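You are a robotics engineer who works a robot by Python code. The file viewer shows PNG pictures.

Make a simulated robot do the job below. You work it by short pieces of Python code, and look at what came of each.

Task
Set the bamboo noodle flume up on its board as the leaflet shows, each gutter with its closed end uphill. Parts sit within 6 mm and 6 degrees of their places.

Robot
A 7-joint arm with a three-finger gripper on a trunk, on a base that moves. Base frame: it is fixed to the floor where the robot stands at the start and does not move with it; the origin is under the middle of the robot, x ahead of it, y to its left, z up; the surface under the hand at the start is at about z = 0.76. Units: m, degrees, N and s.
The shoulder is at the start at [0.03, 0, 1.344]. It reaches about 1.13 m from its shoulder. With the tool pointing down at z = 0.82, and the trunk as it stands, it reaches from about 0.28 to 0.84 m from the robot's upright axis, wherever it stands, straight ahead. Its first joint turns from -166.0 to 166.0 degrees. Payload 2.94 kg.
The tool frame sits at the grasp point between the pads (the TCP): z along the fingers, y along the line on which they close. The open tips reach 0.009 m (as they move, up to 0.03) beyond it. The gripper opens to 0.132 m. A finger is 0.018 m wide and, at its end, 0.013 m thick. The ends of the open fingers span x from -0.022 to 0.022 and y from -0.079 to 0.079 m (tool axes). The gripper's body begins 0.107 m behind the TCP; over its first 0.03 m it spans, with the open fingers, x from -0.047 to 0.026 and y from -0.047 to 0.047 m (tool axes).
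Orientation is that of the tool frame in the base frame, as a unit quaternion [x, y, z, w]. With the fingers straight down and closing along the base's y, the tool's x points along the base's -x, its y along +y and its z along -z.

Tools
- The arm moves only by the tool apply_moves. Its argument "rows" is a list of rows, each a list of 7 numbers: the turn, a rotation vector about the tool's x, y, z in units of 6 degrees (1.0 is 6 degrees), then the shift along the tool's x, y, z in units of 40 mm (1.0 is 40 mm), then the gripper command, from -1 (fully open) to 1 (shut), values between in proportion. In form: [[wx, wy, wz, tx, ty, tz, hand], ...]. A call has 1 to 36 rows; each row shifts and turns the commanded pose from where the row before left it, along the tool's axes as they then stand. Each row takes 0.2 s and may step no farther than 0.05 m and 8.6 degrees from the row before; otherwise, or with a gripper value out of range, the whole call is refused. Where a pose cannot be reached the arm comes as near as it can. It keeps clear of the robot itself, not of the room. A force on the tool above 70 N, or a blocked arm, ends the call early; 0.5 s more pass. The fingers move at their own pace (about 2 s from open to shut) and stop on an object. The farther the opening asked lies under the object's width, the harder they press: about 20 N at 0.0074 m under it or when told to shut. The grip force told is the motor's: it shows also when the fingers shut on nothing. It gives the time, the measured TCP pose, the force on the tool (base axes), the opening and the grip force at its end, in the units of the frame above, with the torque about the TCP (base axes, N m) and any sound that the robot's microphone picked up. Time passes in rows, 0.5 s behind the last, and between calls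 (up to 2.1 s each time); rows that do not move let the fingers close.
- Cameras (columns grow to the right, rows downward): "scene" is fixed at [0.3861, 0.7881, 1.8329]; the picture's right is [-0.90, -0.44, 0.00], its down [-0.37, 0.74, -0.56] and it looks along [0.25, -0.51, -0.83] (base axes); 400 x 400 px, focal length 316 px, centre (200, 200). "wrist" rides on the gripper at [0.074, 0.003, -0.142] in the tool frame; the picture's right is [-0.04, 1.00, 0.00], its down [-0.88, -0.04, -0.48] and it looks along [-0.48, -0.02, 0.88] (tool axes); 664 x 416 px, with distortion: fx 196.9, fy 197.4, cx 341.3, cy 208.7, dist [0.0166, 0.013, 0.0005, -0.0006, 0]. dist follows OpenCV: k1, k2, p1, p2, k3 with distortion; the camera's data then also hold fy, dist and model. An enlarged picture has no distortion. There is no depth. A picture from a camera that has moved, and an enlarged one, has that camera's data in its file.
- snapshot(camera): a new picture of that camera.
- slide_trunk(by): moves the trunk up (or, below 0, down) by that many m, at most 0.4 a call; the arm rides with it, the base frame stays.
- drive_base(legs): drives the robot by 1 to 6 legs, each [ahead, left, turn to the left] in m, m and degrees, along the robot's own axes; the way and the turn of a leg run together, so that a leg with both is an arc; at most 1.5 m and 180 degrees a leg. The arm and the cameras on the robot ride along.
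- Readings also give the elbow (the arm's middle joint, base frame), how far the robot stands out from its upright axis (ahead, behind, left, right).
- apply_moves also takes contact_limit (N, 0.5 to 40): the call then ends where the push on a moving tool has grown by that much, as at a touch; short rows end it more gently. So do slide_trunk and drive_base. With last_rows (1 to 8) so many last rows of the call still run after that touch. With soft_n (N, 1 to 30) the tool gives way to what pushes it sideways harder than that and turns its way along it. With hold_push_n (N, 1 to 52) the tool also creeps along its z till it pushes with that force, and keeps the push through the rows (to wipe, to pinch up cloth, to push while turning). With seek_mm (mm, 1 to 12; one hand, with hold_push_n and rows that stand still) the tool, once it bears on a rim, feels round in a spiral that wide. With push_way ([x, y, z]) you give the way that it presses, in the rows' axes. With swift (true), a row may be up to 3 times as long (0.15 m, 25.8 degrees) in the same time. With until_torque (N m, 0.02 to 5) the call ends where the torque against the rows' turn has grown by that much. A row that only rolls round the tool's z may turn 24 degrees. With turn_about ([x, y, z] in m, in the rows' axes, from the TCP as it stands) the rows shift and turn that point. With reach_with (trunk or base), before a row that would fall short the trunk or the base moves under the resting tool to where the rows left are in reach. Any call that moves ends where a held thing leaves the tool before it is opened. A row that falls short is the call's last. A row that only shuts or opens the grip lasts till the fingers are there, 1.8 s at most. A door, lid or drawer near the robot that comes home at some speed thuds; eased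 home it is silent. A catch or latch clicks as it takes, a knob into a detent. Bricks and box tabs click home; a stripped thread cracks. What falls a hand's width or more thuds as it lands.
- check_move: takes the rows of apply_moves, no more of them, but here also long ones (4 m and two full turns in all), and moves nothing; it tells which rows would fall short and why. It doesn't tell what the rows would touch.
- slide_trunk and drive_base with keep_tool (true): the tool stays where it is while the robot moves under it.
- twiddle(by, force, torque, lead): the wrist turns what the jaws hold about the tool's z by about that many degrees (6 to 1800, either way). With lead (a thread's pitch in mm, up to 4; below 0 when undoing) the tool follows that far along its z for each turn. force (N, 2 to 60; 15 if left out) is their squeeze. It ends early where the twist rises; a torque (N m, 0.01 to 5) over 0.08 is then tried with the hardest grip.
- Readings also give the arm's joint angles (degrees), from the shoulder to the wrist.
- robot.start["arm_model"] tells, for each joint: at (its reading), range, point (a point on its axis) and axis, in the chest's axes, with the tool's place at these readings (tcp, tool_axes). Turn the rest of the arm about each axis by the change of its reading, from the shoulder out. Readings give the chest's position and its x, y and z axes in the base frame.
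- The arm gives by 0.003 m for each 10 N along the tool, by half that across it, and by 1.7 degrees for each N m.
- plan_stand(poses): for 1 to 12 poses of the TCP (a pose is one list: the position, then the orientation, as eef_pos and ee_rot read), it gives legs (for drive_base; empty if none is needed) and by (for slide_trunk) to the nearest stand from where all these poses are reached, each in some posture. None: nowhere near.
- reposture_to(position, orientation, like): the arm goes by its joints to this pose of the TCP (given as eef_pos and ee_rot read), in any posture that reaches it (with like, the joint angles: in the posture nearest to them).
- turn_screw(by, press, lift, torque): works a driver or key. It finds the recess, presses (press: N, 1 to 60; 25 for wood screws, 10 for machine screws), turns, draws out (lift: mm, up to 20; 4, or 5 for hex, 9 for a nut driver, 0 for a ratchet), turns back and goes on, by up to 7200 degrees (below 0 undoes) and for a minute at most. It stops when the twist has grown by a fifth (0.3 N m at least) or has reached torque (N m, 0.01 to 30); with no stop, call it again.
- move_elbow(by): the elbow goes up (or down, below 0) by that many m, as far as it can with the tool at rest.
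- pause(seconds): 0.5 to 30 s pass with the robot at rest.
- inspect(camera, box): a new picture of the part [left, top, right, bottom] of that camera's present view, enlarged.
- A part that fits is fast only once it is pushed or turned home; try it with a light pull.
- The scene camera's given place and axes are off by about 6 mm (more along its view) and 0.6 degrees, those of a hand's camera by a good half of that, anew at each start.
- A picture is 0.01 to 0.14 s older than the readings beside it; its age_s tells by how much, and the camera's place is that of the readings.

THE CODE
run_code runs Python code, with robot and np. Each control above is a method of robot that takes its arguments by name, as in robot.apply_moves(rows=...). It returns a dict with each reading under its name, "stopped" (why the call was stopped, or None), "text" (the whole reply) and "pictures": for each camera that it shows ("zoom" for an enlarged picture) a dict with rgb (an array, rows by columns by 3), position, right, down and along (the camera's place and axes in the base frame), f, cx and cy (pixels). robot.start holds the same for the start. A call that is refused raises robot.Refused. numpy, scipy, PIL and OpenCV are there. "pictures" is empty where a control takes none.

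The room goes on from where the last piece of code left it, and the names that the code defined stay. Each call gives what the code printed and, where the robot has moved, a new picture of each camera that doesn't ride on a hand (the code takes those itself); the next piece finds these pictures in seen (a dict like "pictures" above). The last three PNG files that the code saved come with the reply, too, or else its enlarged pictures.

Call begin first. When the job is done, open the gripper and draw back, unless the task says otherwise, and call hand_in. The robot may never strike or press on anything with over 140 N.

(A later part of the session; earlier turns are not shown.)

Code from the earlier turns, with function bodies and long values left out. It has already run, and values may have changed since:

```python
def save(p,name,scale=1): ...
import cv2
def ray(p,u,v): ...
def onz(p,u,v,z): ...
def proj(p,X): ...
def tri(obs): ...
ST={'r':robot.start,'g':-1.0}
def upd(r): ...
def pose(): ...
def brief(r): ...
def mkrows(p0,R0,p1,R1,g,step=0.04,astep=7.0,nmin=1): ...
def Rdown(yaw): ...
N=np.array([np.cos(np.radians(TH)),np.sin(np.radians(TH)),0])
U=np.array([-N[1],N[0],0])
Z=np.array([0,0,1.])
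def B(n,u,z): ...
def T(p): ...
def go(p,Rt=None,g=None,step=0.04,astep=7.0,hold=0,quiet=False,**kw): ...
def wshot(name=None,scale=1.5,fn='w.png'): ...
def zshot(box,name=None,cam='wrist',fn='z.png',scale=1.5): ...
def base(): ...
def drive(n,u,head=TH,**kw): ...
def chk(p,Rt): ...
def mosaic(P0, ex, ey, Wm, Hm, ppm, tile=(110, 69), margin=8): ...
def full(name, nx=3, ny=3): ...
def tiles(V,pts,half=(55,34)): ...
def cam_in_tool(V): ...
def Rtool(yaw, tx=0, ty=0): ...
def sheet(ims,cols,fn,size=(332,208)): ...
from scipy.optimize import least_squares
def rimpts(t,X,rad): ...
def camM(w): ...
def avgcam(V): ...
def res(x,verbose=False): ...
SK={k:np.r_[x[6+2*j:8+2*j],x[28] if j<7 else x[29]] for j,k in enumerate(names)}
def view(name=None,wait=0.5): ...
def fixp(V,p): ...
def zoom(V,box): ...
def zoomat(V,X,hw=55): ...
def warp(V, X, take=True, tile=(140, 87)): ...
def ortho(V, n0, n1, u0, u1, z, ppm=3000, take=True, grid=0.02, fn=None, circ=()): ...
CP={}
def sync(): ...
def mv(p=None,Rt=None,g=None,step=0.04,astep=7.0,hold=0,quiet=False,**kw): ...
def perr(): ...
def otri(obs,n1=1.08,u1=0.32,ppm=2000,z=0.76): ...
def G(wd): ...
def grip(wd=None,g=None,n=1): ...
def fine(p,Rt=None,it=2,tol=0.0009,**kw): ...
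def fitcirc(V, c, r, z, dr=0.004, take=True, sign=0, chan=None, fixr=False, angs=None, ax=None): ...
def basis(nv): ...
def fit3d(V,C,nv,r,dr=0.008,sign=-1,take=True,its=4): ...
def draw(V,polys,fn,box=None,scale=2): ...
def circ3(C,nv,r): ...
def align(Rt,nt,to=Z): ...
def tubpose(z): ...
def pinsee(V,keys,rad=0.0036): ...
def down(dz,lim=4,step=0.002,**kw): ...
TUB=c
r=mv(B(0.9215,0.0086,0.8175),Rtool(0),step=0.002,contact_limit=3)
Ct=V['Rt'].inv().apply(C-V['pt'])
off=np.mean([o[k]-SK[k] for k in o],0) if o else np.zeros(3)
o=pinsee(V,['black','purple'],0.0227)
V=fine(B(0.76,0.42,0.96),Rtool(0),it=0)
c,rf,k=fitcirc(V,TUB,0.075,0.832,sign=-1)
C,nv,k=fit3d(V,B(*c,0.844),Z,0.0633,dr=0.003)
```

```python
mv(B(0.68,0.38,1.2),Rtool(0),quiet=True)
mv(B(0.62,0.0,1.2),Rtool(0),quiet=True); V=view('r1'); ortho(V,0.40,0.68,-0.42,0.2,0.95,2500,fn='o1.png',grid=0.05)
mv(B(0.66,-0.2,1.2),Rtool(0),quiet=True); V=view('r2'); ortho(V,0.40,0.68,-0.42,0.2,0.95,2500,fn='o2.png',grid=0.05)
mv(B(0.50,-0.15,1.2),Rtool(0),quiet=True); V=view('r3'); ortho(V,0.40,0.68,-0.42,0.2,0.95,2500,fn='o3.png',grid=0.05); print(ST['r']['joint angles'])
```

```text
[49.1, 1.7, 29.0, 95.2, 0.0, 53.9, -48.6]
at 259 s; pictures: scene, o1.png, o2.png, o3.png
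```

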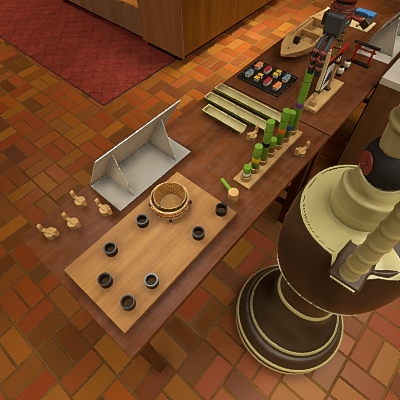

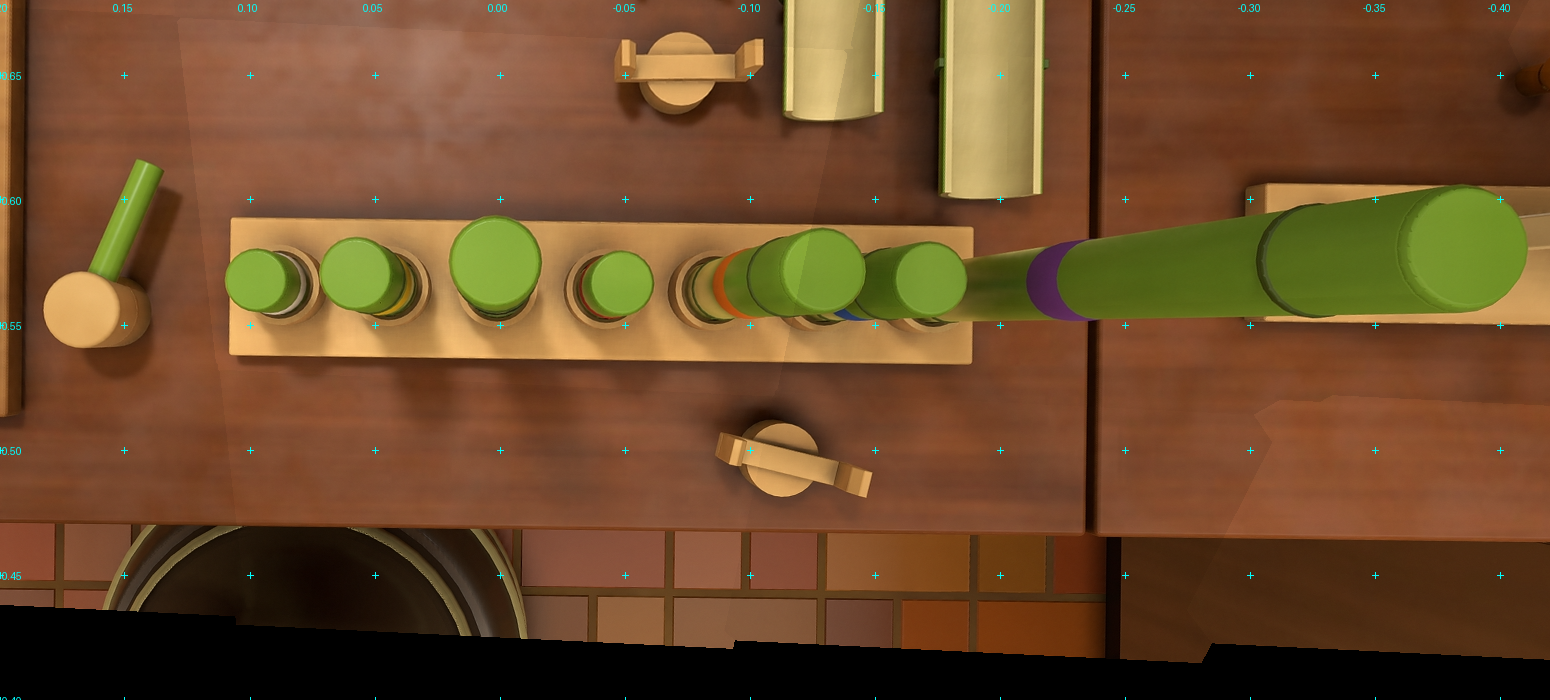

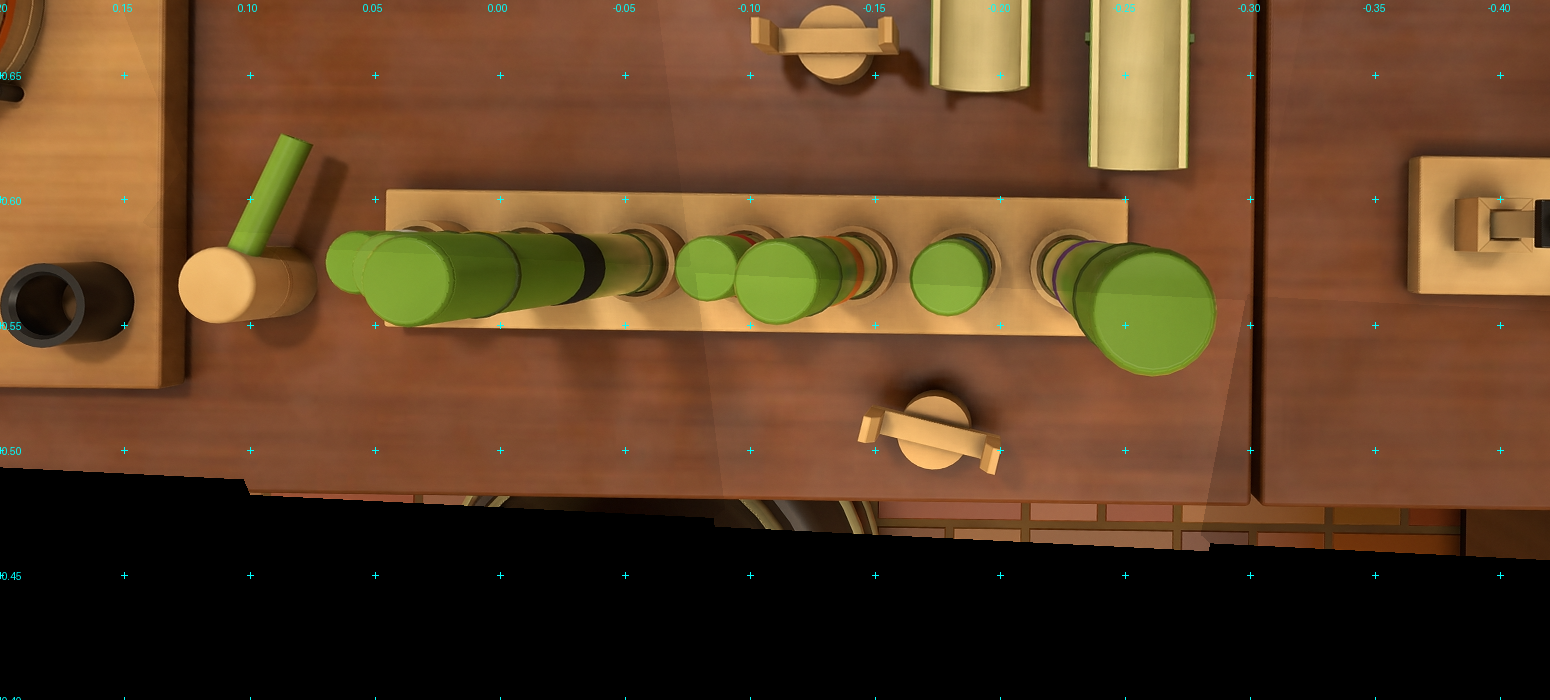

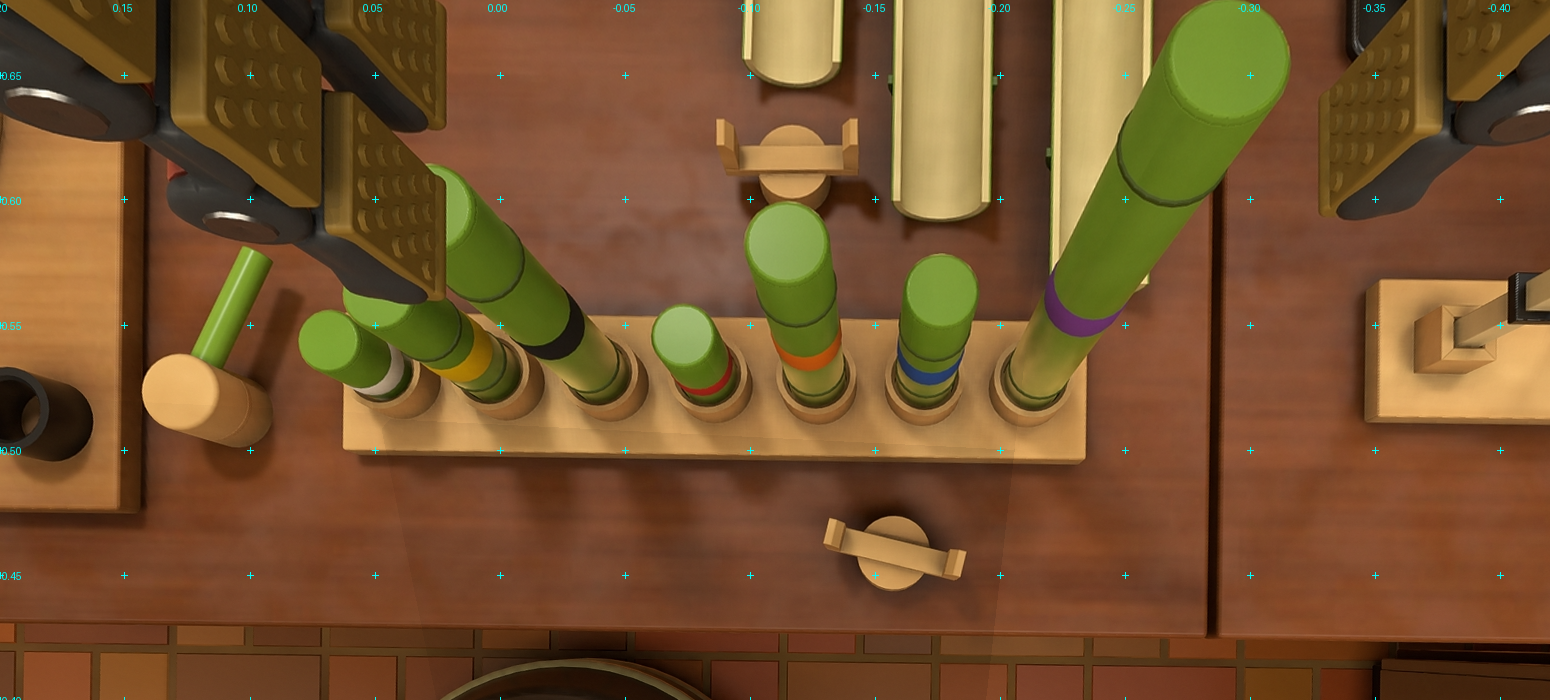

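```python
PO={}
for k,(ob,rad) in dict(purple=([('r1',1463,248),('r2',1154,313),('r3',1227,61)],63),orange=([('r1',824,270),('r2',776,282),('r3',786,242)],41.5),blue=([('r1',931,278),('r2',948,278),('r3',942,290)],35.5),red=([('r1',621,283),('r2',707,269),('r3',683,336)],32),
  black=([('r1',495,261),('r2',407,281)],45.5),yellow=([('r1',355,274),('r2',None,None)][:1],35),white=([('r1',256,280),('r3',329,340)],30),spout=([('r1',81,309),('r2',217,285),('r3',180,392)],37.5),
  sadA=([('r1',681,68),('r2',832,42),('r3',792,158)],36),sadB=([('r1',784,460),('r2',933,433),('r3',893,553)],36)).items():
    if len(ob)<2: continue
    X,e,sc=otri(ob,0.68,0.2,2500,0.95); PO[k]=X; print(k,X,e,'r',round(rad/2.5*sc,2))
PO['yellow']=np.array([0.5703,0.060,0.9215])
```

```text
purple [ 0.5678 -0.2379  1.0988] [0.7, 0.9, 0.7] r 15.56
orange [ 0.5694 -0.1181  0.9843] [0.6, 0.6, 0.5] r 15.13
blue [ 0.5688 -0.1781  0.9369] [0.7, 0.7, 0.4] r 14.68
red [ 0.57   -0.0581  0.8711] [0.5, 0.7, 0.5] r 15.4
black [0.571  0.0015 1.008 ] [0.6, 0.6] r 15.48
white [0.5727 0.1214 0.8556] [0.1, 0.1] r 14.91
spout [0.5588 0.2288 0.8085] [0.4, 0.5, 0.2] r 20.46
sadA [ 0.6963 -0.103   0.7868] [0.5, 1.1, 0.7] r 20.44
sadB [ 0.4732 -0.1607  0.7865] [0.7, 0.5, 0.8] r 20.45
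at 259 s; pictures: none, as the robot has not moved
```

```python
RP=0.015
def topfit(V,X,r=RP,dr=0.004):
    # far half of a post's top is a clean outline
    X=np.array(X); d=X[:2]-T(V['o'])[:2]; a=np.degrees(np.arctan2(d[1],d[0]))
    return fitcirc(V,X[:2],r,X[2],dr=dr,angs=np.arange(a-150,a+150,3.0))
def hover_post(k,yaw=-90):
    X=PO[k]
    V=fine(B(X[0],X[1],X[2]+0.048),Rtool(yaw),g=G(0.062),step=0.02,it=1)
    c,rf,n=topfit(V,X); print(k,'top',c,round(rf,4),n,'off mm',np.round((c-X[:2])*1000,1))
    ortho(V,X[0]-0.04,X[0]+0.04,X[1]-0.05,X[1]+0.05,X[2],6000,take=False,fn='o.png',circ=[(*c,rf)],grid=0)
    assert n>35 and np.linalg.norm(c-X[:2])<0.004
    CP['p'],CP['R']=V['pt'],V['Rt']; return c
def take_post(k,c,yaw=-90,eng=0.010):
    X=PO[k]
    r=mv(B(*c,X[2]-eng),Rtool(yaw),step=0.005,contact_limit=4,quiet=True); assert not r['stopped']
    V=view(); c2,rf,n=topfit(V,[*c,X[2]]); e=c2-T(V['pt'])[:2]; print('rel',np.round(e*1000,1),round(rf,4),n)
    assert n>25 and np.linalg.norm(e)<0.005
    if np.linalg.norm(e)>0.0007: CP['p']=V['pt']; mv(B(*c2,X[2]-eng),Rtool(yaw),quiet=True,hold=1)
    r=grip(g=1,n=3); assert 0.024<r['grip_width']<0.034
    r=mv(CP['p']+[0,0,0.045],step=0.004,contact_limit=10); assert not r['stopped']
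    V=view(); return V
mv(B(0.56,-0.23,1.19),Rtool(-90),g=G(0.062),quiet=True)
c=hover_post('purple'); V=take_post('purple',c); save(V['w'],'w.png',1.5); print(V['F'],V['Tq'])
```

```text
fine [ 0.5675 -0.238   1.1455] err [-0.3 -0.1 -1.3] [ 0.38 -0.19 -0.1 ] F [-0.6 -0.1 -0.3] w 0.0618 J [50 19 27 79  0 55 40]
purple top [ 0.5679 -0.2363] 0.0158 64 off mm [0.1 1.7]
rel [-0.5  0.9] 0.0158 63
grip 0.0311 20.2 F [-0.4  0.1  2.2] 
T [ 0.5673 -0.2364  1.1348] err [-1.7  0.9  1. ] deg [-0.02  0.16 -0.23] F [ 0.2  0.6 -0.4] w 0.0311 gf 19.9 stop None J [50 20 27 80  0 53 41]
[-0.1  0.1  0. ] [-0.02  0.   -0.02]
at 274 s; pictures: scene, o.png, w.png
```

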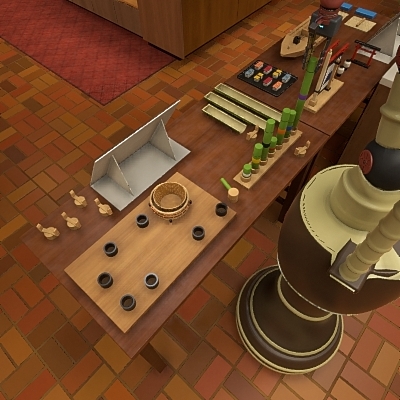

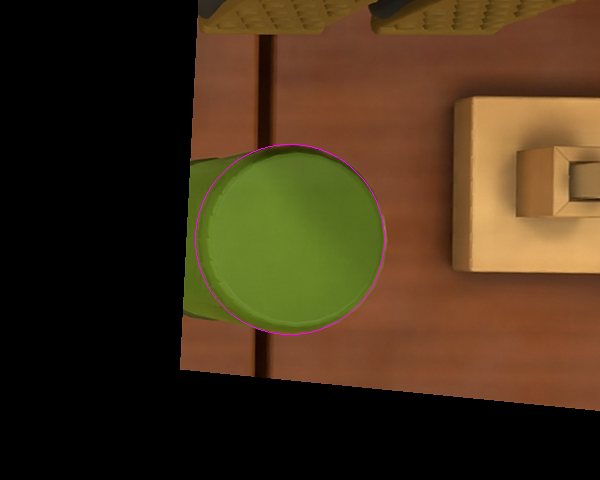

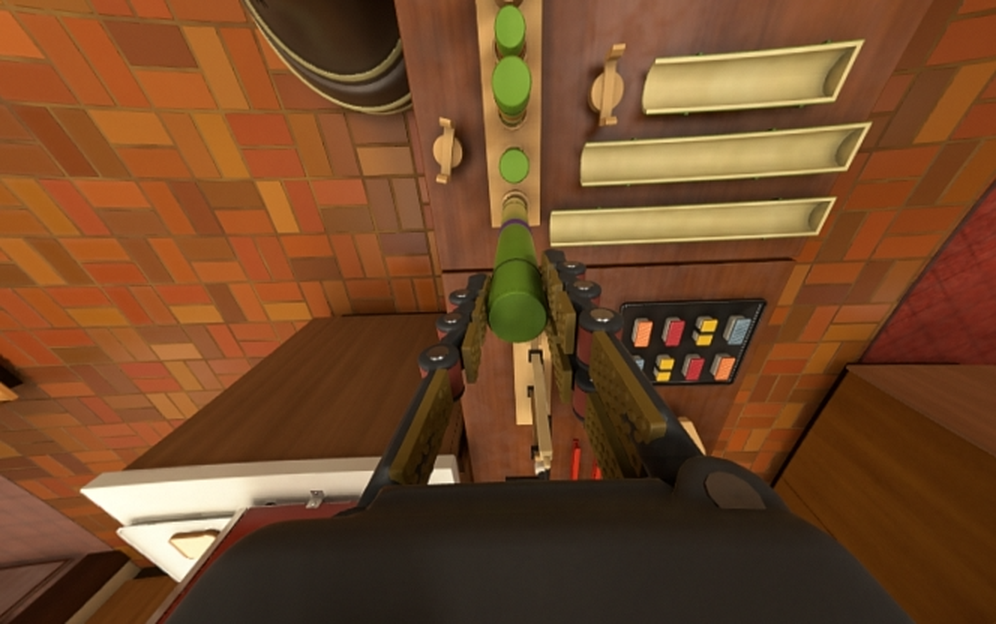

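```python
RP=0.016
def fitcyl(V,top,ax,L,r=RP,d=0.004,take=True,its=4,s0=0.045,verbose=False):
    # top: centre of the top face, ax: unit vector from top to foot
    top=np.array(top,float);ax=np.array(ax,float);o=V['o']
    if take:
        zoomat(V,top+ax*L,45); zoomat(V,top+ax*min(L*0.3,0.05),55);zoomat(V,top,55)
    for it in range(its):
        e1=(o-top)-ax*((o-top)@ax);D=np.linalg.norm(e1);e1/=D;e2=np.cross(ax,e1);ph=np.arccos(r/D)
        X=[];M=[];kind=[]
        for sg in(-1,1):
            m=np.cos(ph)*e1+sg*np.sin(ph)*e2
            for s in np.linspace(min(s0,L*0.5),L-0.004,40): X.append(top+ax*s+m*r);M.append(m);kind.append(0)
        for cen,rr,angs,kd in((top+ax*(L-0.0015),r,np.linspace(-ph*0.85,ph*0.85,24),1),(top+ax*0.0012,r-0.0003,np.pi+np.linspace(-0.9,0.9,20),2)):
            for a in angs:
                rad=np.cos(a)*e1+np.sin(a)*e2;P=cen+rad*rr;tg=np.cross(ax,rad);m=np.cross(tg,P-o);m/=np.linalg.norm(m)
                if m@rad<0:m=-m
                X.append(P);M.append(m);kind.append(kd)
        X=np.array(X);M=np.array(M);kind=np.array(kind);ss=np.arange(-d,d+1e-9,0.0001)
        im=warp(V,X[:,None,:]+M[:,None,:]*ss[None,:,None],False).astype(np.float32);valid=(im.sum(2)>0).all(1)
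        gn=(im[...,1]-im[...,0])/(im[...,1]+im[...,0]+15)
        gn=cv2.GaussianBlur(gn,(0,0),sigmaX=2.0,sigmaY=0.01);sc=-np.gradient(gn,axis=1);k=sc.argmax(1)
        ok=valid&(k>1)&(k<len(ss)-2)&(sc.max(1)>0.003);sv=ss[k]
        def f(x):
            dv=x[0]*e1+x[1]*e2+x[2]*ax+((X-top)@ax)[:,None]*(x[3]*e1+x[4]*e2)
            return np.r_[(((dv*M).sum(1)-sv)[ok])/0.0002,x[2]/0.002]
        s=least_squares(f,np.zeros(5),loss='cauchy',f_scale=5 if it==0 else 1.2,x_scale=[1e-3]*3+[1e-2]*2);x=s.x
        top=top+x[0]*e1+x[1]*e2+x[2]*ax;ax=ax+x[3]*e1+x[4]*e2;ax/=np.linalg.norm(ax);d=max(0.0015,d*0.6)
    inl=np.abs(s.fun[:-1])<1.5
    return top,ax,[int((inl&(kind[ok]==j)).sum()) for j in range(3)]
def cylpolys(top,ax,L,r=RP): return [circ3(top+ax*0.0012,-ax,r),circ3(top+ax*(L-0.0015),-ax,r)]
PL={k:PO[k][2]-0.772 for k in('purple','orange','black','blue','yellow','red','white')}; print(PL)
OFF=B(-0.0016,-0.0007,0)
def sock(k): return SK[k]+OFF
mv(B(0.58,-0.235,1.19),step=0.02,quiet=True)
mv(B(0.66,-0.22,1.20),step=0.02,quiet=True)
mv(B(0.66,0.20,1.20),step=0.03,quiet=True)
mv(B(0.60,0.32,1.17),step=0.02,quiet=True); V=view()
top,ax,n=fitcyl(V,V['pt']+V['Rt'].apply([0,0,-0.01]),V['Rt'].apply([0,0,1]),PL['purple'],d=0.006)
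tt=V['Rt'].inv().apply(top-V['pt']);at=V['Rt'].inv().apply(ax);print(tt,at,n,'foot',tt+at*PL['purple'])
print(pinsee(V,['purple','black'],0.0227))
draw(V,cylpolys(top,ax,PL['purple'])+[circ3(sock('purple'),Z,0.0227),circ3(sock('purple'),Z,0.017)],'w.png',box=[255,115,435,240])
```

```text
{'purple': np.float64(0.3268269724734776), 'orange': np.float64(0.21234320387912953), 'black': np.float64(0.23604537478379894), 'blue': np.float64(0.1649429532318334), 'yellow': np.float64(0.14949999999999997), 'red': np.float64(0.09908216838319461), 'white': np.float64(0.08362840385397541)}
[-0.0002  0.0003 -0.0102] [-0.0019  0.0014  1.    ] [54, 24, 20] foot [-0.0008  0.0007  0.3167]
purple [ 0.  -0.1  0. ] r 0.0223
black [ 0.2 -0.   0. ] r 0.0226
{'purple': array([0.6114, 0.1722, 0.8121]), 'black': array([0.6466, 0.3024, 0.8121])}
at 284 s; pictures: scene, w.png
```

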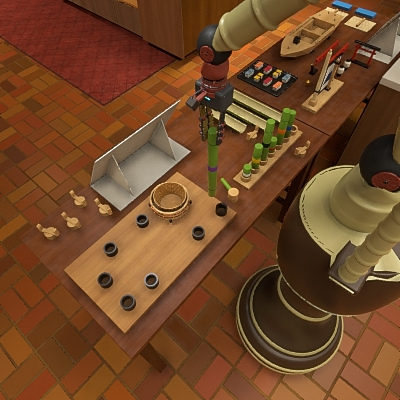

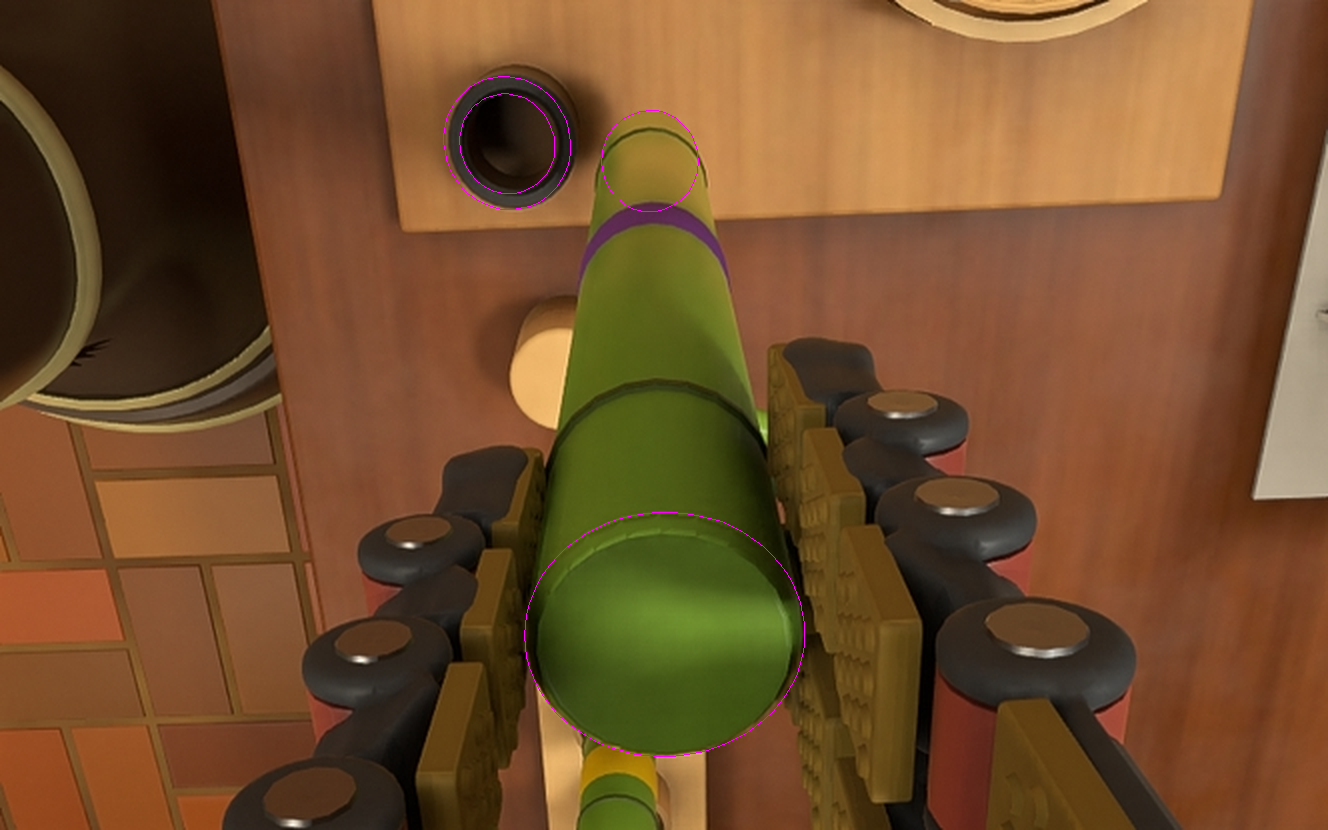

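```python
OFF=B(0,0,0)
def sockfit(V,k):
    X=T(SK[k]); d=T(V['o'])[:2]-X[:2]; a=np.degrees(np.arctan2(d[1],d[0]))
    zoomat(V,SK[k],45)
    th=np.radians(np.arange(a-120,a+120,3.0));rr=np.arange(0.0195,0.0265,0.0001)
    c=X[:2].copy()
    for it in range(2):
        Xs=(c[0]+np.cos(th)[:,None]*rr)[...,None]*N+(c[1]+np.sin(th)[:,None]*rr)[...,None]*U+X[2]*Z
        im=warp(V,Xs,False).astype(np.float32); q=cv2.GaussianBlur(im[...,2]/(im[...,0]+8),(0,0),sigmaX=2.5,sigmaY=1.0)
        sc=-np.gradient(q,axis=1);kk=sc.argmax(1);ok=(kk>1)&(kk<len(rr)-2)&(sc.max(1)>0.008)
        P=np.c_[c[0]+np.cos(th)*rr[kk],c[1]+np.sin(th)*rr[kk]][ok]
        s=least_squares(lambda x:np.r_[(np.linalg.norm(P-x[:2],axis=1)-x[2])/0.0002,(x[2]-0.0226)/0.00005],np.r_[c,0.0226],loss='cauchy',f_scale=1.5,x_scale=0.001);c=s.x[:2]
    return B(*c,X[2]),int((np.abs(s.fun)<1.5).sum())
def line_post(k,tt,at,yaw=-90,h=0.008):
    Rt=align(Rtool(yaw),at,-Z); ft=tt+at*PL[k]
    V=fine(SK[k]+[0,0,h]-Rt.apply(ft),Rt,step=0.015,it=1)
    for i in range(3):
        S,n=sockfit(V,k); foot=V['pt']+V['Rt'].apply(ft); e=(S-foot)*[1,1,0]
        print('socket off',np.round(T(S-SK[k])*1000,1),n,'foot->socket',np.round(T(e)*1000,1))
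        assert n>25 and np.linalg.norm(e)<0.005
        if np.linalg.norm(e)<0.0006: break
        mv(CP['p']+e,quiet=True,hold=1); V=view()
    top=V['pt']+V['Rt'].apply(tt);ax=V['Rt'].apply(at)
    draw(V,cylpolys(top,ax,PL[k])+[circ3(S,Z,0.0226)],'w.png',box=[280,115,410,240] if PL[k]>0.12 else [265,135,425,240])
    return ft
ft=line_post('purple',tt,at)
V,t=down(0.045,lim=5,step=0.002); print('foot z',(V['pt']+V['Rt'].apply(ft))[2])
```

```text
fine [0.5506 0.3199 1.1363] err [ 1.5  0.8 -0.4] [-0.1  -0.1  -0.11] F [ 0.4  0.  -1.7] w 0.0311 J [-11 -10  36 113   0  41 102]
socket off [0.5 0.1 0. ] 77 foot->socket [-1.6 -0.1 -0. ]
socket off [-0.3  1.4  0. ] 81 foot->socket [ 0.7 -0.7 -0. ]
socket off [0.7 0.5 0. ] 81 foot->socket [ 0.1  0.2 -0. ]
down [0.5481 0.32   1.094 ] F [ 0.4 -0.3 -0.8] Tq [-0.01  0.01 -0.01] w 0.0311 stopped in row 23: the force on the tool
foot z 0.7773287566448756
at 295 s; pictures: scene, w.png
```

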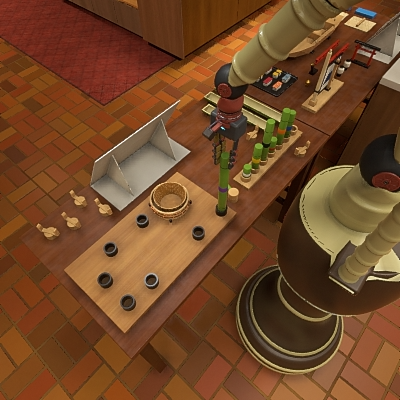

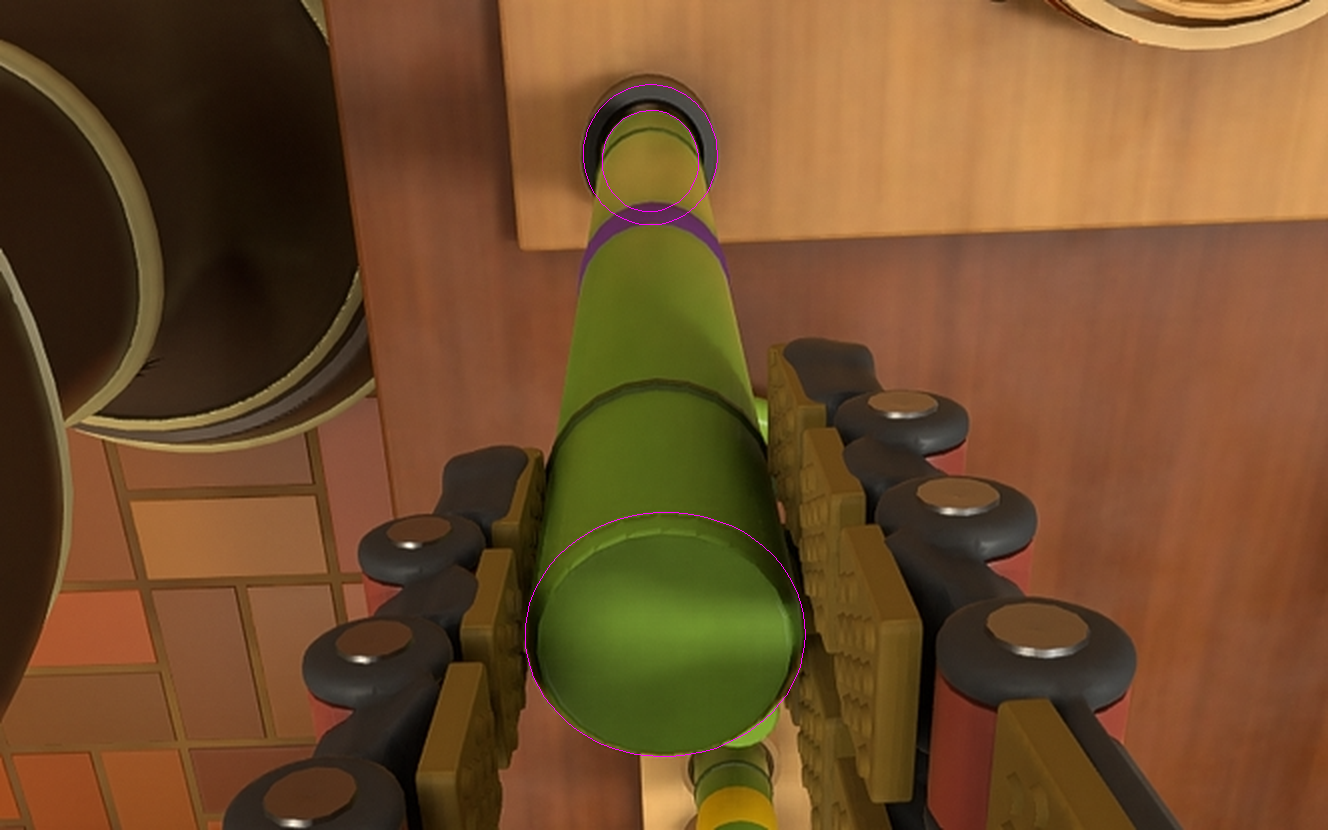

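```python
TOP={}
def finish_post(k,tt):
    V,t=down(0.008,lim=10,step=0.001); TOP[k]=V['pt']+V['Rt'].apply(tt); print(k,'top',T(TOP[k]))
    grip(0.062,n=2); mv(CP['p']+[0,0,0.058],step=0.01,quiet=True); V=view()
    c,rf,n=topfit(V,T(TOP[k]),r=0.0158); print(k,'standing top',c,round(rf,4),n,'vs socket',np.round((c-T(SK[k])[:2])*1000,1))
finish_post('purple',tt)
for k in PL: PL[k]-=0.004
mv(B(0.56,0.30,1.18),Rtool(-90),quiet=True)
mv(B(0.571,0.0,1.18),Rtool(-90),quiet=True)
RP0=0.0158
c=hover_post('black'); V=take_post('black',c); save(V['w'],'w.png',1.5)
```

```text
down [0.5493 0.3194 1.0943] F [-0.5  0.7 -0.5] Tq [-0.02 -0.03  0.04] w 0.0311 stopped in row 6: the force on the tool 
purple top [0.5496 0.3192 1.1044]
grip 0.0613 0.1 F [ 0.2 -0.5  0. ] 
purple standing top [0.5473 0.3206] 0.0156 56 vs socket [-2.1  1.8]
fine [0.5713 0.0025 1.0561] err [0.3 1.  0.1] [-0.19 -0.3  -0.1 ] F [0.1 0.5 0.6] w 0.0613 J [ 30   5  38 102   0  34  61]
black top [0.5716 0.0033] 0.0159 54 off mm [0.6 1.8]
rel [1.7 0.6] 0.0146 60
grip 0.0312 20.1 F [ 0.1  0.  -0.4] 
T [0.5733 0.0027 1.0429] err [ 1.   0.6 -0.1] deg [ 0.14  0.18 -0.14] F [ 0.4  0.3 -0.2] w 0.0312 gf 20.0 stop None J [ 30   6  39 101   0  34  61]
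at 317 s; pictures: scene, o.png, w.png
```

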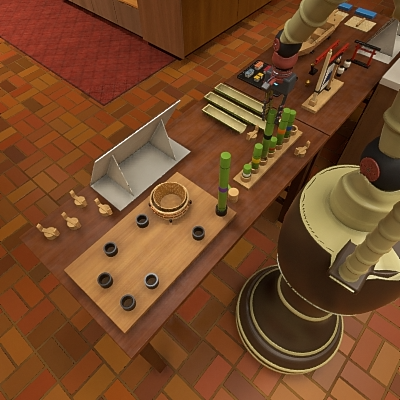

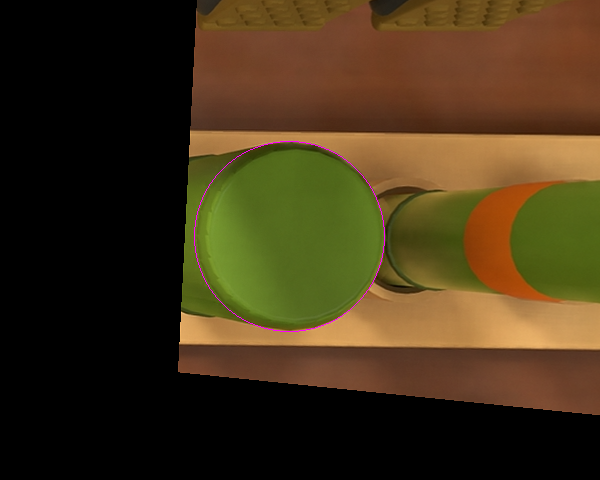

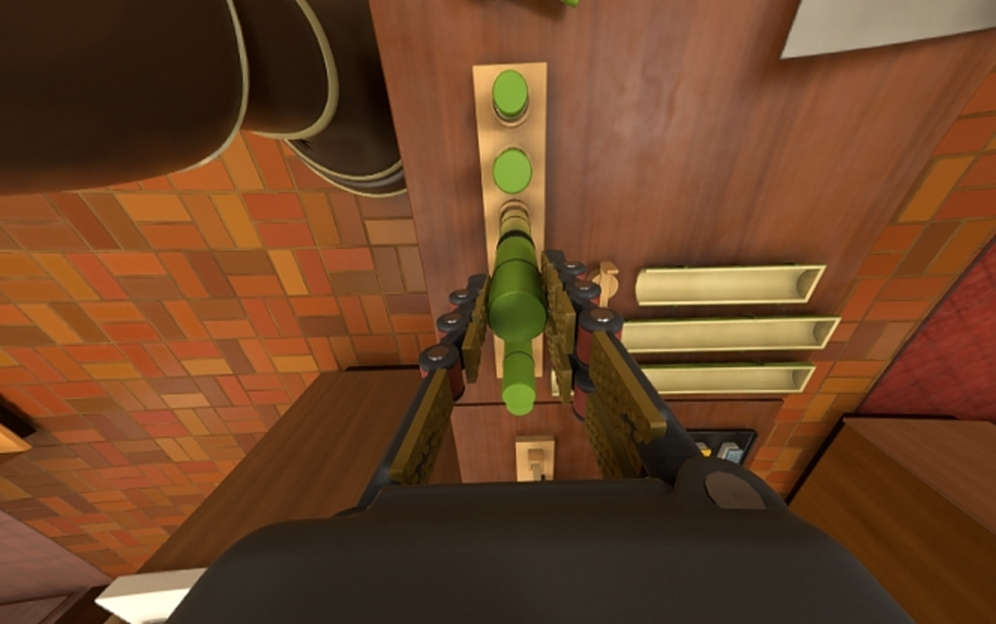

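```python
def carry_post(k,via,yaw=-90):
    zc=0.885+PL[k]-0.01; p=T(CP['p'])
    mv(B(p[0]+0.01,p[1],max(zc,p[2])),step=0.02,quiet=True)
    mv(B(0.70,p[1]+0.01,zc),step=0.025,quiet=True)
    for q in via: mv(B(q[0],q[1],q[2] if len(q)>2 else zc),Rtool(yaw),step=0.03,quiet=True)
    V=view()
    top,ax,n=fitcyl(V,V['pt']+V['Rt'].apply([0,0,-0.01]),V['Rt'].apply([0,0,1]),PL[k],d=0.005)
    tt=V['Rt'].inv().apply(top-V['pt']);at=V['Rt'].inv().apply(ax);print(k,'in hand',tt,at,n,'foot',tt+at*PL[k],'w',V['gw'])
    assert sum(n)>40 and np.linalg.norm((tt+at*PL[k])[:2])<0.008
    s=T(SK[k]); mv(B(s[0],s[1],T(CP['p'])[2]),step=0.02,quiet=True)
    return tt,at
def seat_post(k,tt,at,yaw=-90):
    ft=line_post(k,tt,at,yaw)
    V,t=down(0.046,lim=5,step=0.002); fz=(V['pt']+V['Rt'].apply(ft))[2]; print('foot z',fz)
    assert t and fz<0.790
    finish_post(k,tt)
tt,at=carry_post('black',[(0.70,0.45),(0.60,0.46)])
seat_post('black',tt,at)
```

```text
black in hand [-0.0003  0.0001 -0.0097] [-0.0058  0.0024  1.    ] [56, 24, 18] foot [-0.0016  0.0007  0.2223] w 0.0312
fine [0.5505 0.4535 1.043 ] err [-0.2 -0.6  0.6] [ 0.36  0.11 -0.12] F [ 0.1 -0.3 -0.8] w 0.0312 J [-28   3  40 105   2  31 117]
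socket off [-0.3  0.4  0. ] 81 foot->socket [ 0.4 -0.3 -0. ]
down [0.5514 0.4548 1.0034] F [-0.8  0.6 -1.1] Tq [-0.   -0.03  0.  ] w 0.0312 stopped in row 24: the force on the tool
foot z 0.7811067326995019
down [0.5512 0.4542 1.0032] F [ 1.1 -0.  -1.8] Tq [ 0.03 -0.11 -0.01] w 0.0312 stopped in row 6: the force on the tool 
black top [0.5514 0.4538 1.0129]
grip 0.0623 0.0 F [ 0.1  0.4 -0.8] 
black standing top [0.5495 0.4553] 0.0157 76 vs socket [-1.4  1.5]
at 342 s; pictures: scene, w.png
```

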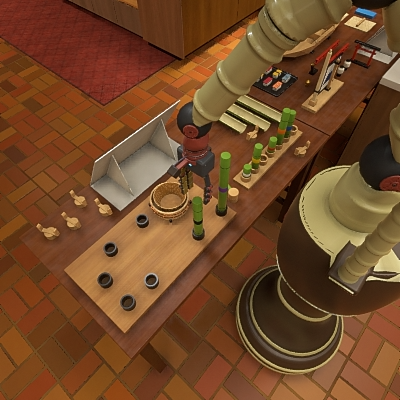

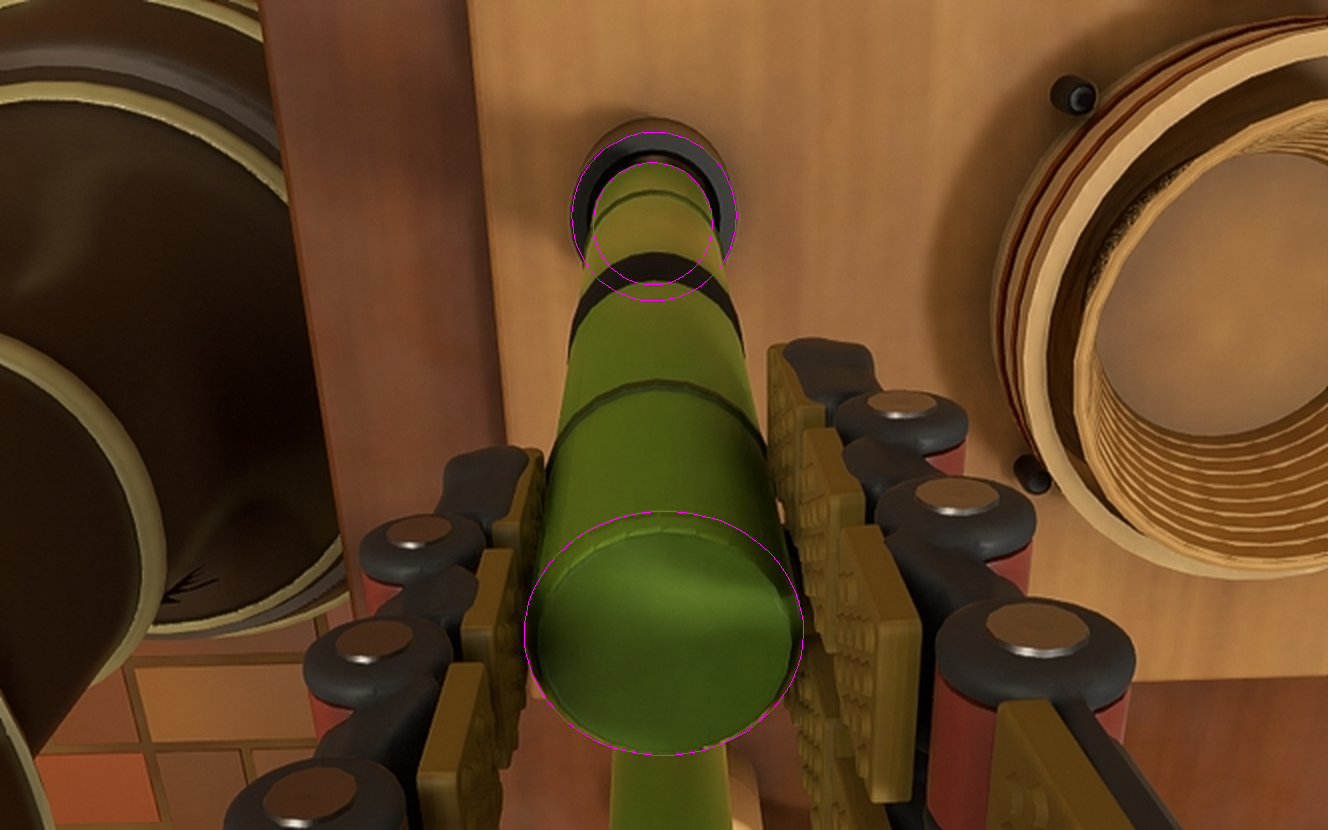

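```python
def to_rack(k):
    p=T(CP['p']); mv(B(p[0],p[1],1.18),quiet=True)
    mv(B(0.62,0.30,1.18),Rtool(-90),quiet=True)
    mv(B(PO[k][0],PO[k][1],1.16),Rtool(-90),quiet=True)
to_rack('orange'); c=hover_post('orange'); V=take_post('orange',c)
tt,at=carry_post('orange',[(0.70,0.62),(0.62,0.69)])
seat_post('orange',tt,at)
```

```text
fine [ 0.5705 -0.1169  1.0324] err [1.1 1.2 0.1] [-0.03  0.16 -0.17] F [ 0.5  0.5 -0.4] w 0.0623 J [41 15 36 92  0 37 50]
orange top [ 0.5707 -0.116 ] 0.0156 66 off mm [1.3 2.1]
rel [-1.  -1.6] 0.0157 50
grip 0.0313 20.1 F [-0.7  0.   0.6] 
T [ 0.5697 -0.115   1.0179] err [-0.7  0.7 -1.4] deg [ 0.09 -0.07  0.11] F [-0.1 -0.2 -0.8] w 0.0313 gf 20.0 stop None J [41 16 36 92  0 35 49]
orange in hand [-0.0017  0.0003 -0.0073] [-0.0044 -0.0034  1.    ] [42, 23, 20] foot [-0.0026 -0.0005  0.2011] w 0.0313
fine [0.5533 0.6939 1.0203] err [ 0.1 -0.3 -0.9] [-0.14 -0.    0.13] F [-1.   1.  -1.1] w 0.0313 J [-48  23  33  83   0  40 139]
socket off [-0.6  0.6  0. ] 81 foot->socket [-0.7  1.4 -0. ]
socket off [-0.2 -0.3  0. ] 78 foot->socket [-0.5 -0.6 -0. ]
socket off [-0.6  0.9  0. ] 80 foot->socket [ 0.2 -0.3 -0. ]
down [0.5535 0.6951 0.98  ] F [ 0.1  0.8 -0.2] Tq [-0.01 -0.01  0.03] w 0.0313 stopped in row 24: the force on the tool
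foot z 0.778869898662883
down [0.5534 0.6951 0.9794] F [ 0.5  0.4 -0.6] Tq [0.07 0.01 0.01] w 0.0313 stopped in row 7: the force on the tool 
orange top [0.5537 0.6933 0.9866]
grip 0.0611 0.1 F [-0.1  0.1 -0.5] 
orange standing top [0.5531 0.6931] 0.0159 78 vs socket [-0.3  0.7]
at 393 s; pictures: scene, o.png, w.png
```

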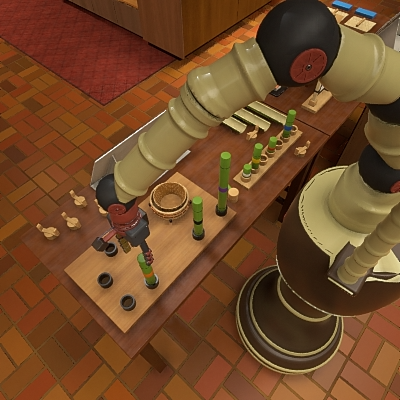

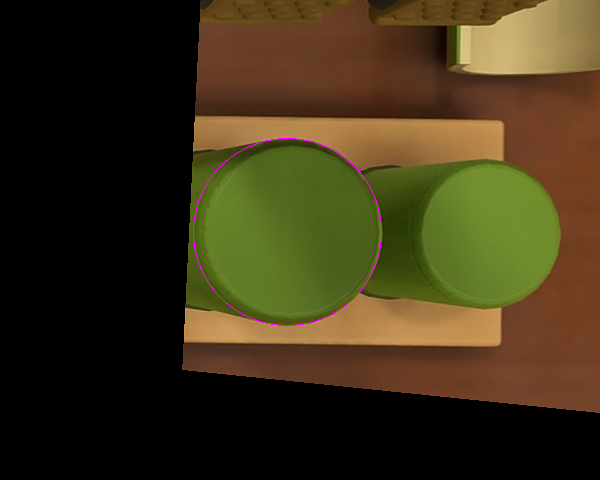

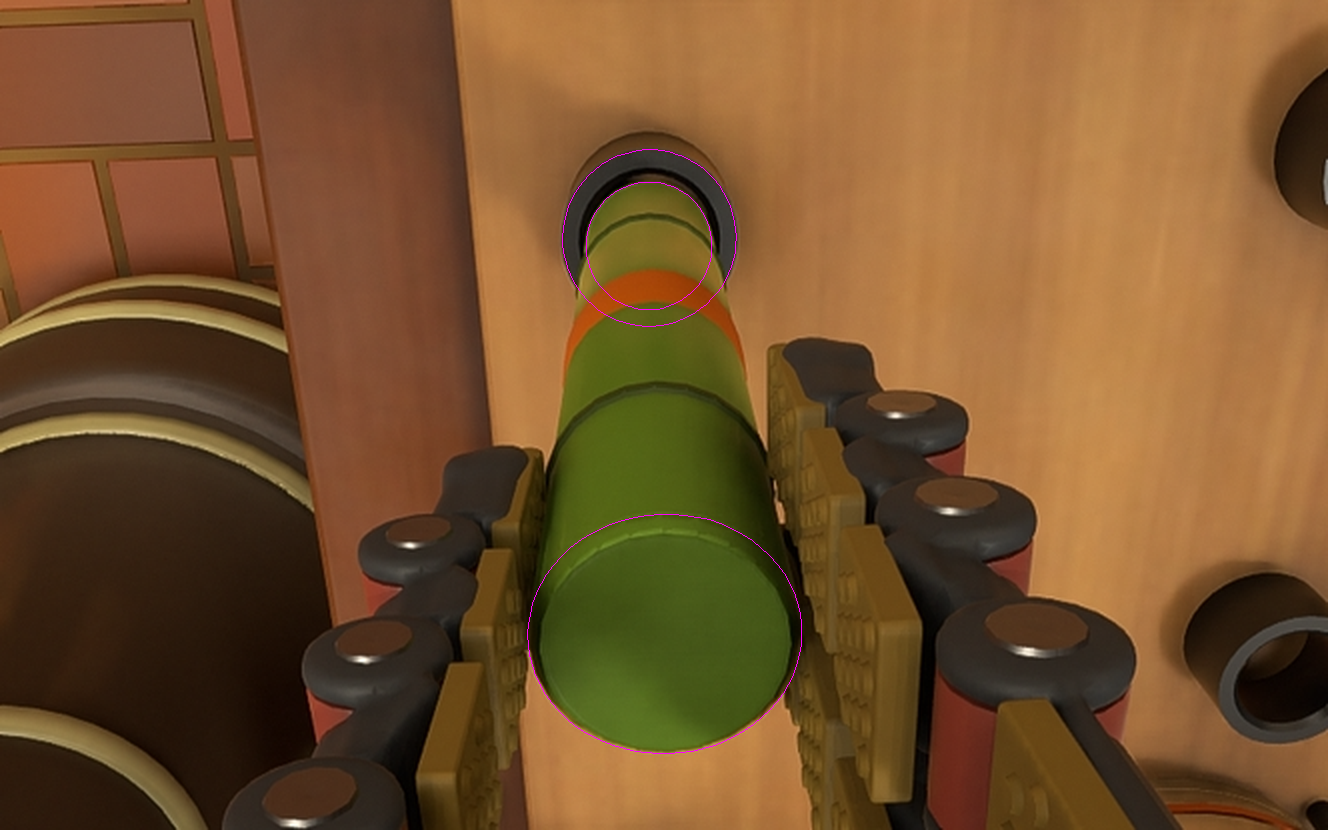

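```python
to_rack('blue'); c=hover_post('blue'); V=take_post('blue',c)
tt,at=carry_post('blue',[(0.70,0.78),(0.62,0.79)])
seat_post('blue',tt,at)
to_rack('yellow'); c=hover_post('yellow'); V=take_post('yellow',c)
tt,at=carry_post('yellow',[(0.70,0.74)])
seat_post('yellow',tt,at)
```

```text
fine [ 0.5681 -0.1772  0.9861] err [-0.7  0.9  1.2] [-0.08 -0.02  0.04] F [-0.6 -0.1 -0.2] w 0.0611 J [46 24 36 85  0 36 45]
blue top [ 0.569  -0.1764] 0.0156 70 off mm [0.2 1.7]
rel [-0.5 -0.3] 0.0156 72
grip 0.0314 19.8 F [-0.9 -0.  -0.3] 
T [ 0.5702 -0.1751  0.9737] err [1.2 1.3 1.8] deg [ 0.12  0.34 -0.14] F [-0.3 -0.7 -0.1] w 0.0314 gf 20.2 stop None J [45 25 36 84  0 35 45]
blue in hand [ 0.0003  0.0002 -0.0099] [-0.0174 -0.0018  0.9998] [55, 24, 19] foot [-0.0025 -0.0001  0.151 ] w 0.0314
fine [0.5603 0.7927 0.9713] err [0.  1.  0.2] [-0.07 -0.08  0.05] F [ 0.4 -0.1 -0.1] w 0.0314 J [-53  37  30  69   1  43 143]
socket off [-0.5  0.5  0. ] 80 foot->socket [-0.7 -0.3 -0. ]
socket off [-0.3  0.4  0. ] 78 foot->socket [-0.5 -0.3 -0. ]
down [0.5598 0.794  0.934 ] F [-0.3 -1.1  0.4] Tq [ 0.05 -0.02 -0.02] w 0.0314 stopped in row 23: the force on the tool
foot z 0.7829608094267531
down [0.5597 0.7937 0.9337] F [ 1.  -0.  -0.9] Tq [ 0.04 -0.02 -0.02] w 0.0314 stopped in row 7: the force on the tool 
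blue top [0.5599 0.7938 0.9436]
grip 0.0613 0.0 F [ 0.  -0.8  0.2] 
blue standing top [0.5592 0.7944] 0.0155 75 vs socket [-1.2  2.5]
fine [0.5708 0.06   0.9692] err [ 0.5  0.  -0.3] [-0.14 -0.11  0.08] F [-0.7 -0.7  0.2] w 0.0613 J [ 24  10  44 102   0  23  67]
yellow top [0.5727 0.0624] 0.0159 55 off mm [2.4 2.4]
rel [-0.7  0.2] 0.016 61
grip 0.0311 19.7 F [0. 0. 1.] 
T [0.5744 0.0622 0.9572] err [2.3 0.5 0.7] deg [-0.04  0.32  0.02] F [-0.6 -0.7 -0.5] w 0.0311 gf 20.1 stop None J [ 23  11  45 101   0  23  67]
yellow in hand [ 0.0006  0.0004 -0.0112] [-0.0049 -0.0029  1.    ] [31, 23, 19] foot [-0.0001 -0.      0.1343] w 0.0311
fine [0.6737 0.7908 0.954 ] err [-0.7  0.8 -0.3] [-0.2  -0.16 -0.4 ] F [-0.3 -0.1 -0.8] w 0.0311 J [-46  50  23  55   0  51 137]
socket off [-0.8  1.6  0. ] 80 foot->socket [-0.5  1.3 -0. ]
socket off [-0.5  0.9  0. ] 80 foot->socket [-0.2  0.2 -0. ]
down [0.6736 0.7901 0.9163] F [-0.1  1.1  0.9] Tq [ 0.02 -0.    0.01] w 0.0311 stopped in row 23: the force on the tool
foot z 0.7820124841928427
down [0.6746 0.7919 0.9165] F [0.4 0.3 0.9] Tq [ 0.04 -0.01 -0.04] w 0.0311 stopped in row 7: the force on the tool 
yellow top [0.675  0.7925 0.9277]
grip 0.062 0.0 F [0.2 0.5 0.2] 
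yellow standing top [0.6752 0.7911] 0.0159 78 vs socket [0.4 0.5]
at 491 s; pictures: scene, o.png, w.png
```

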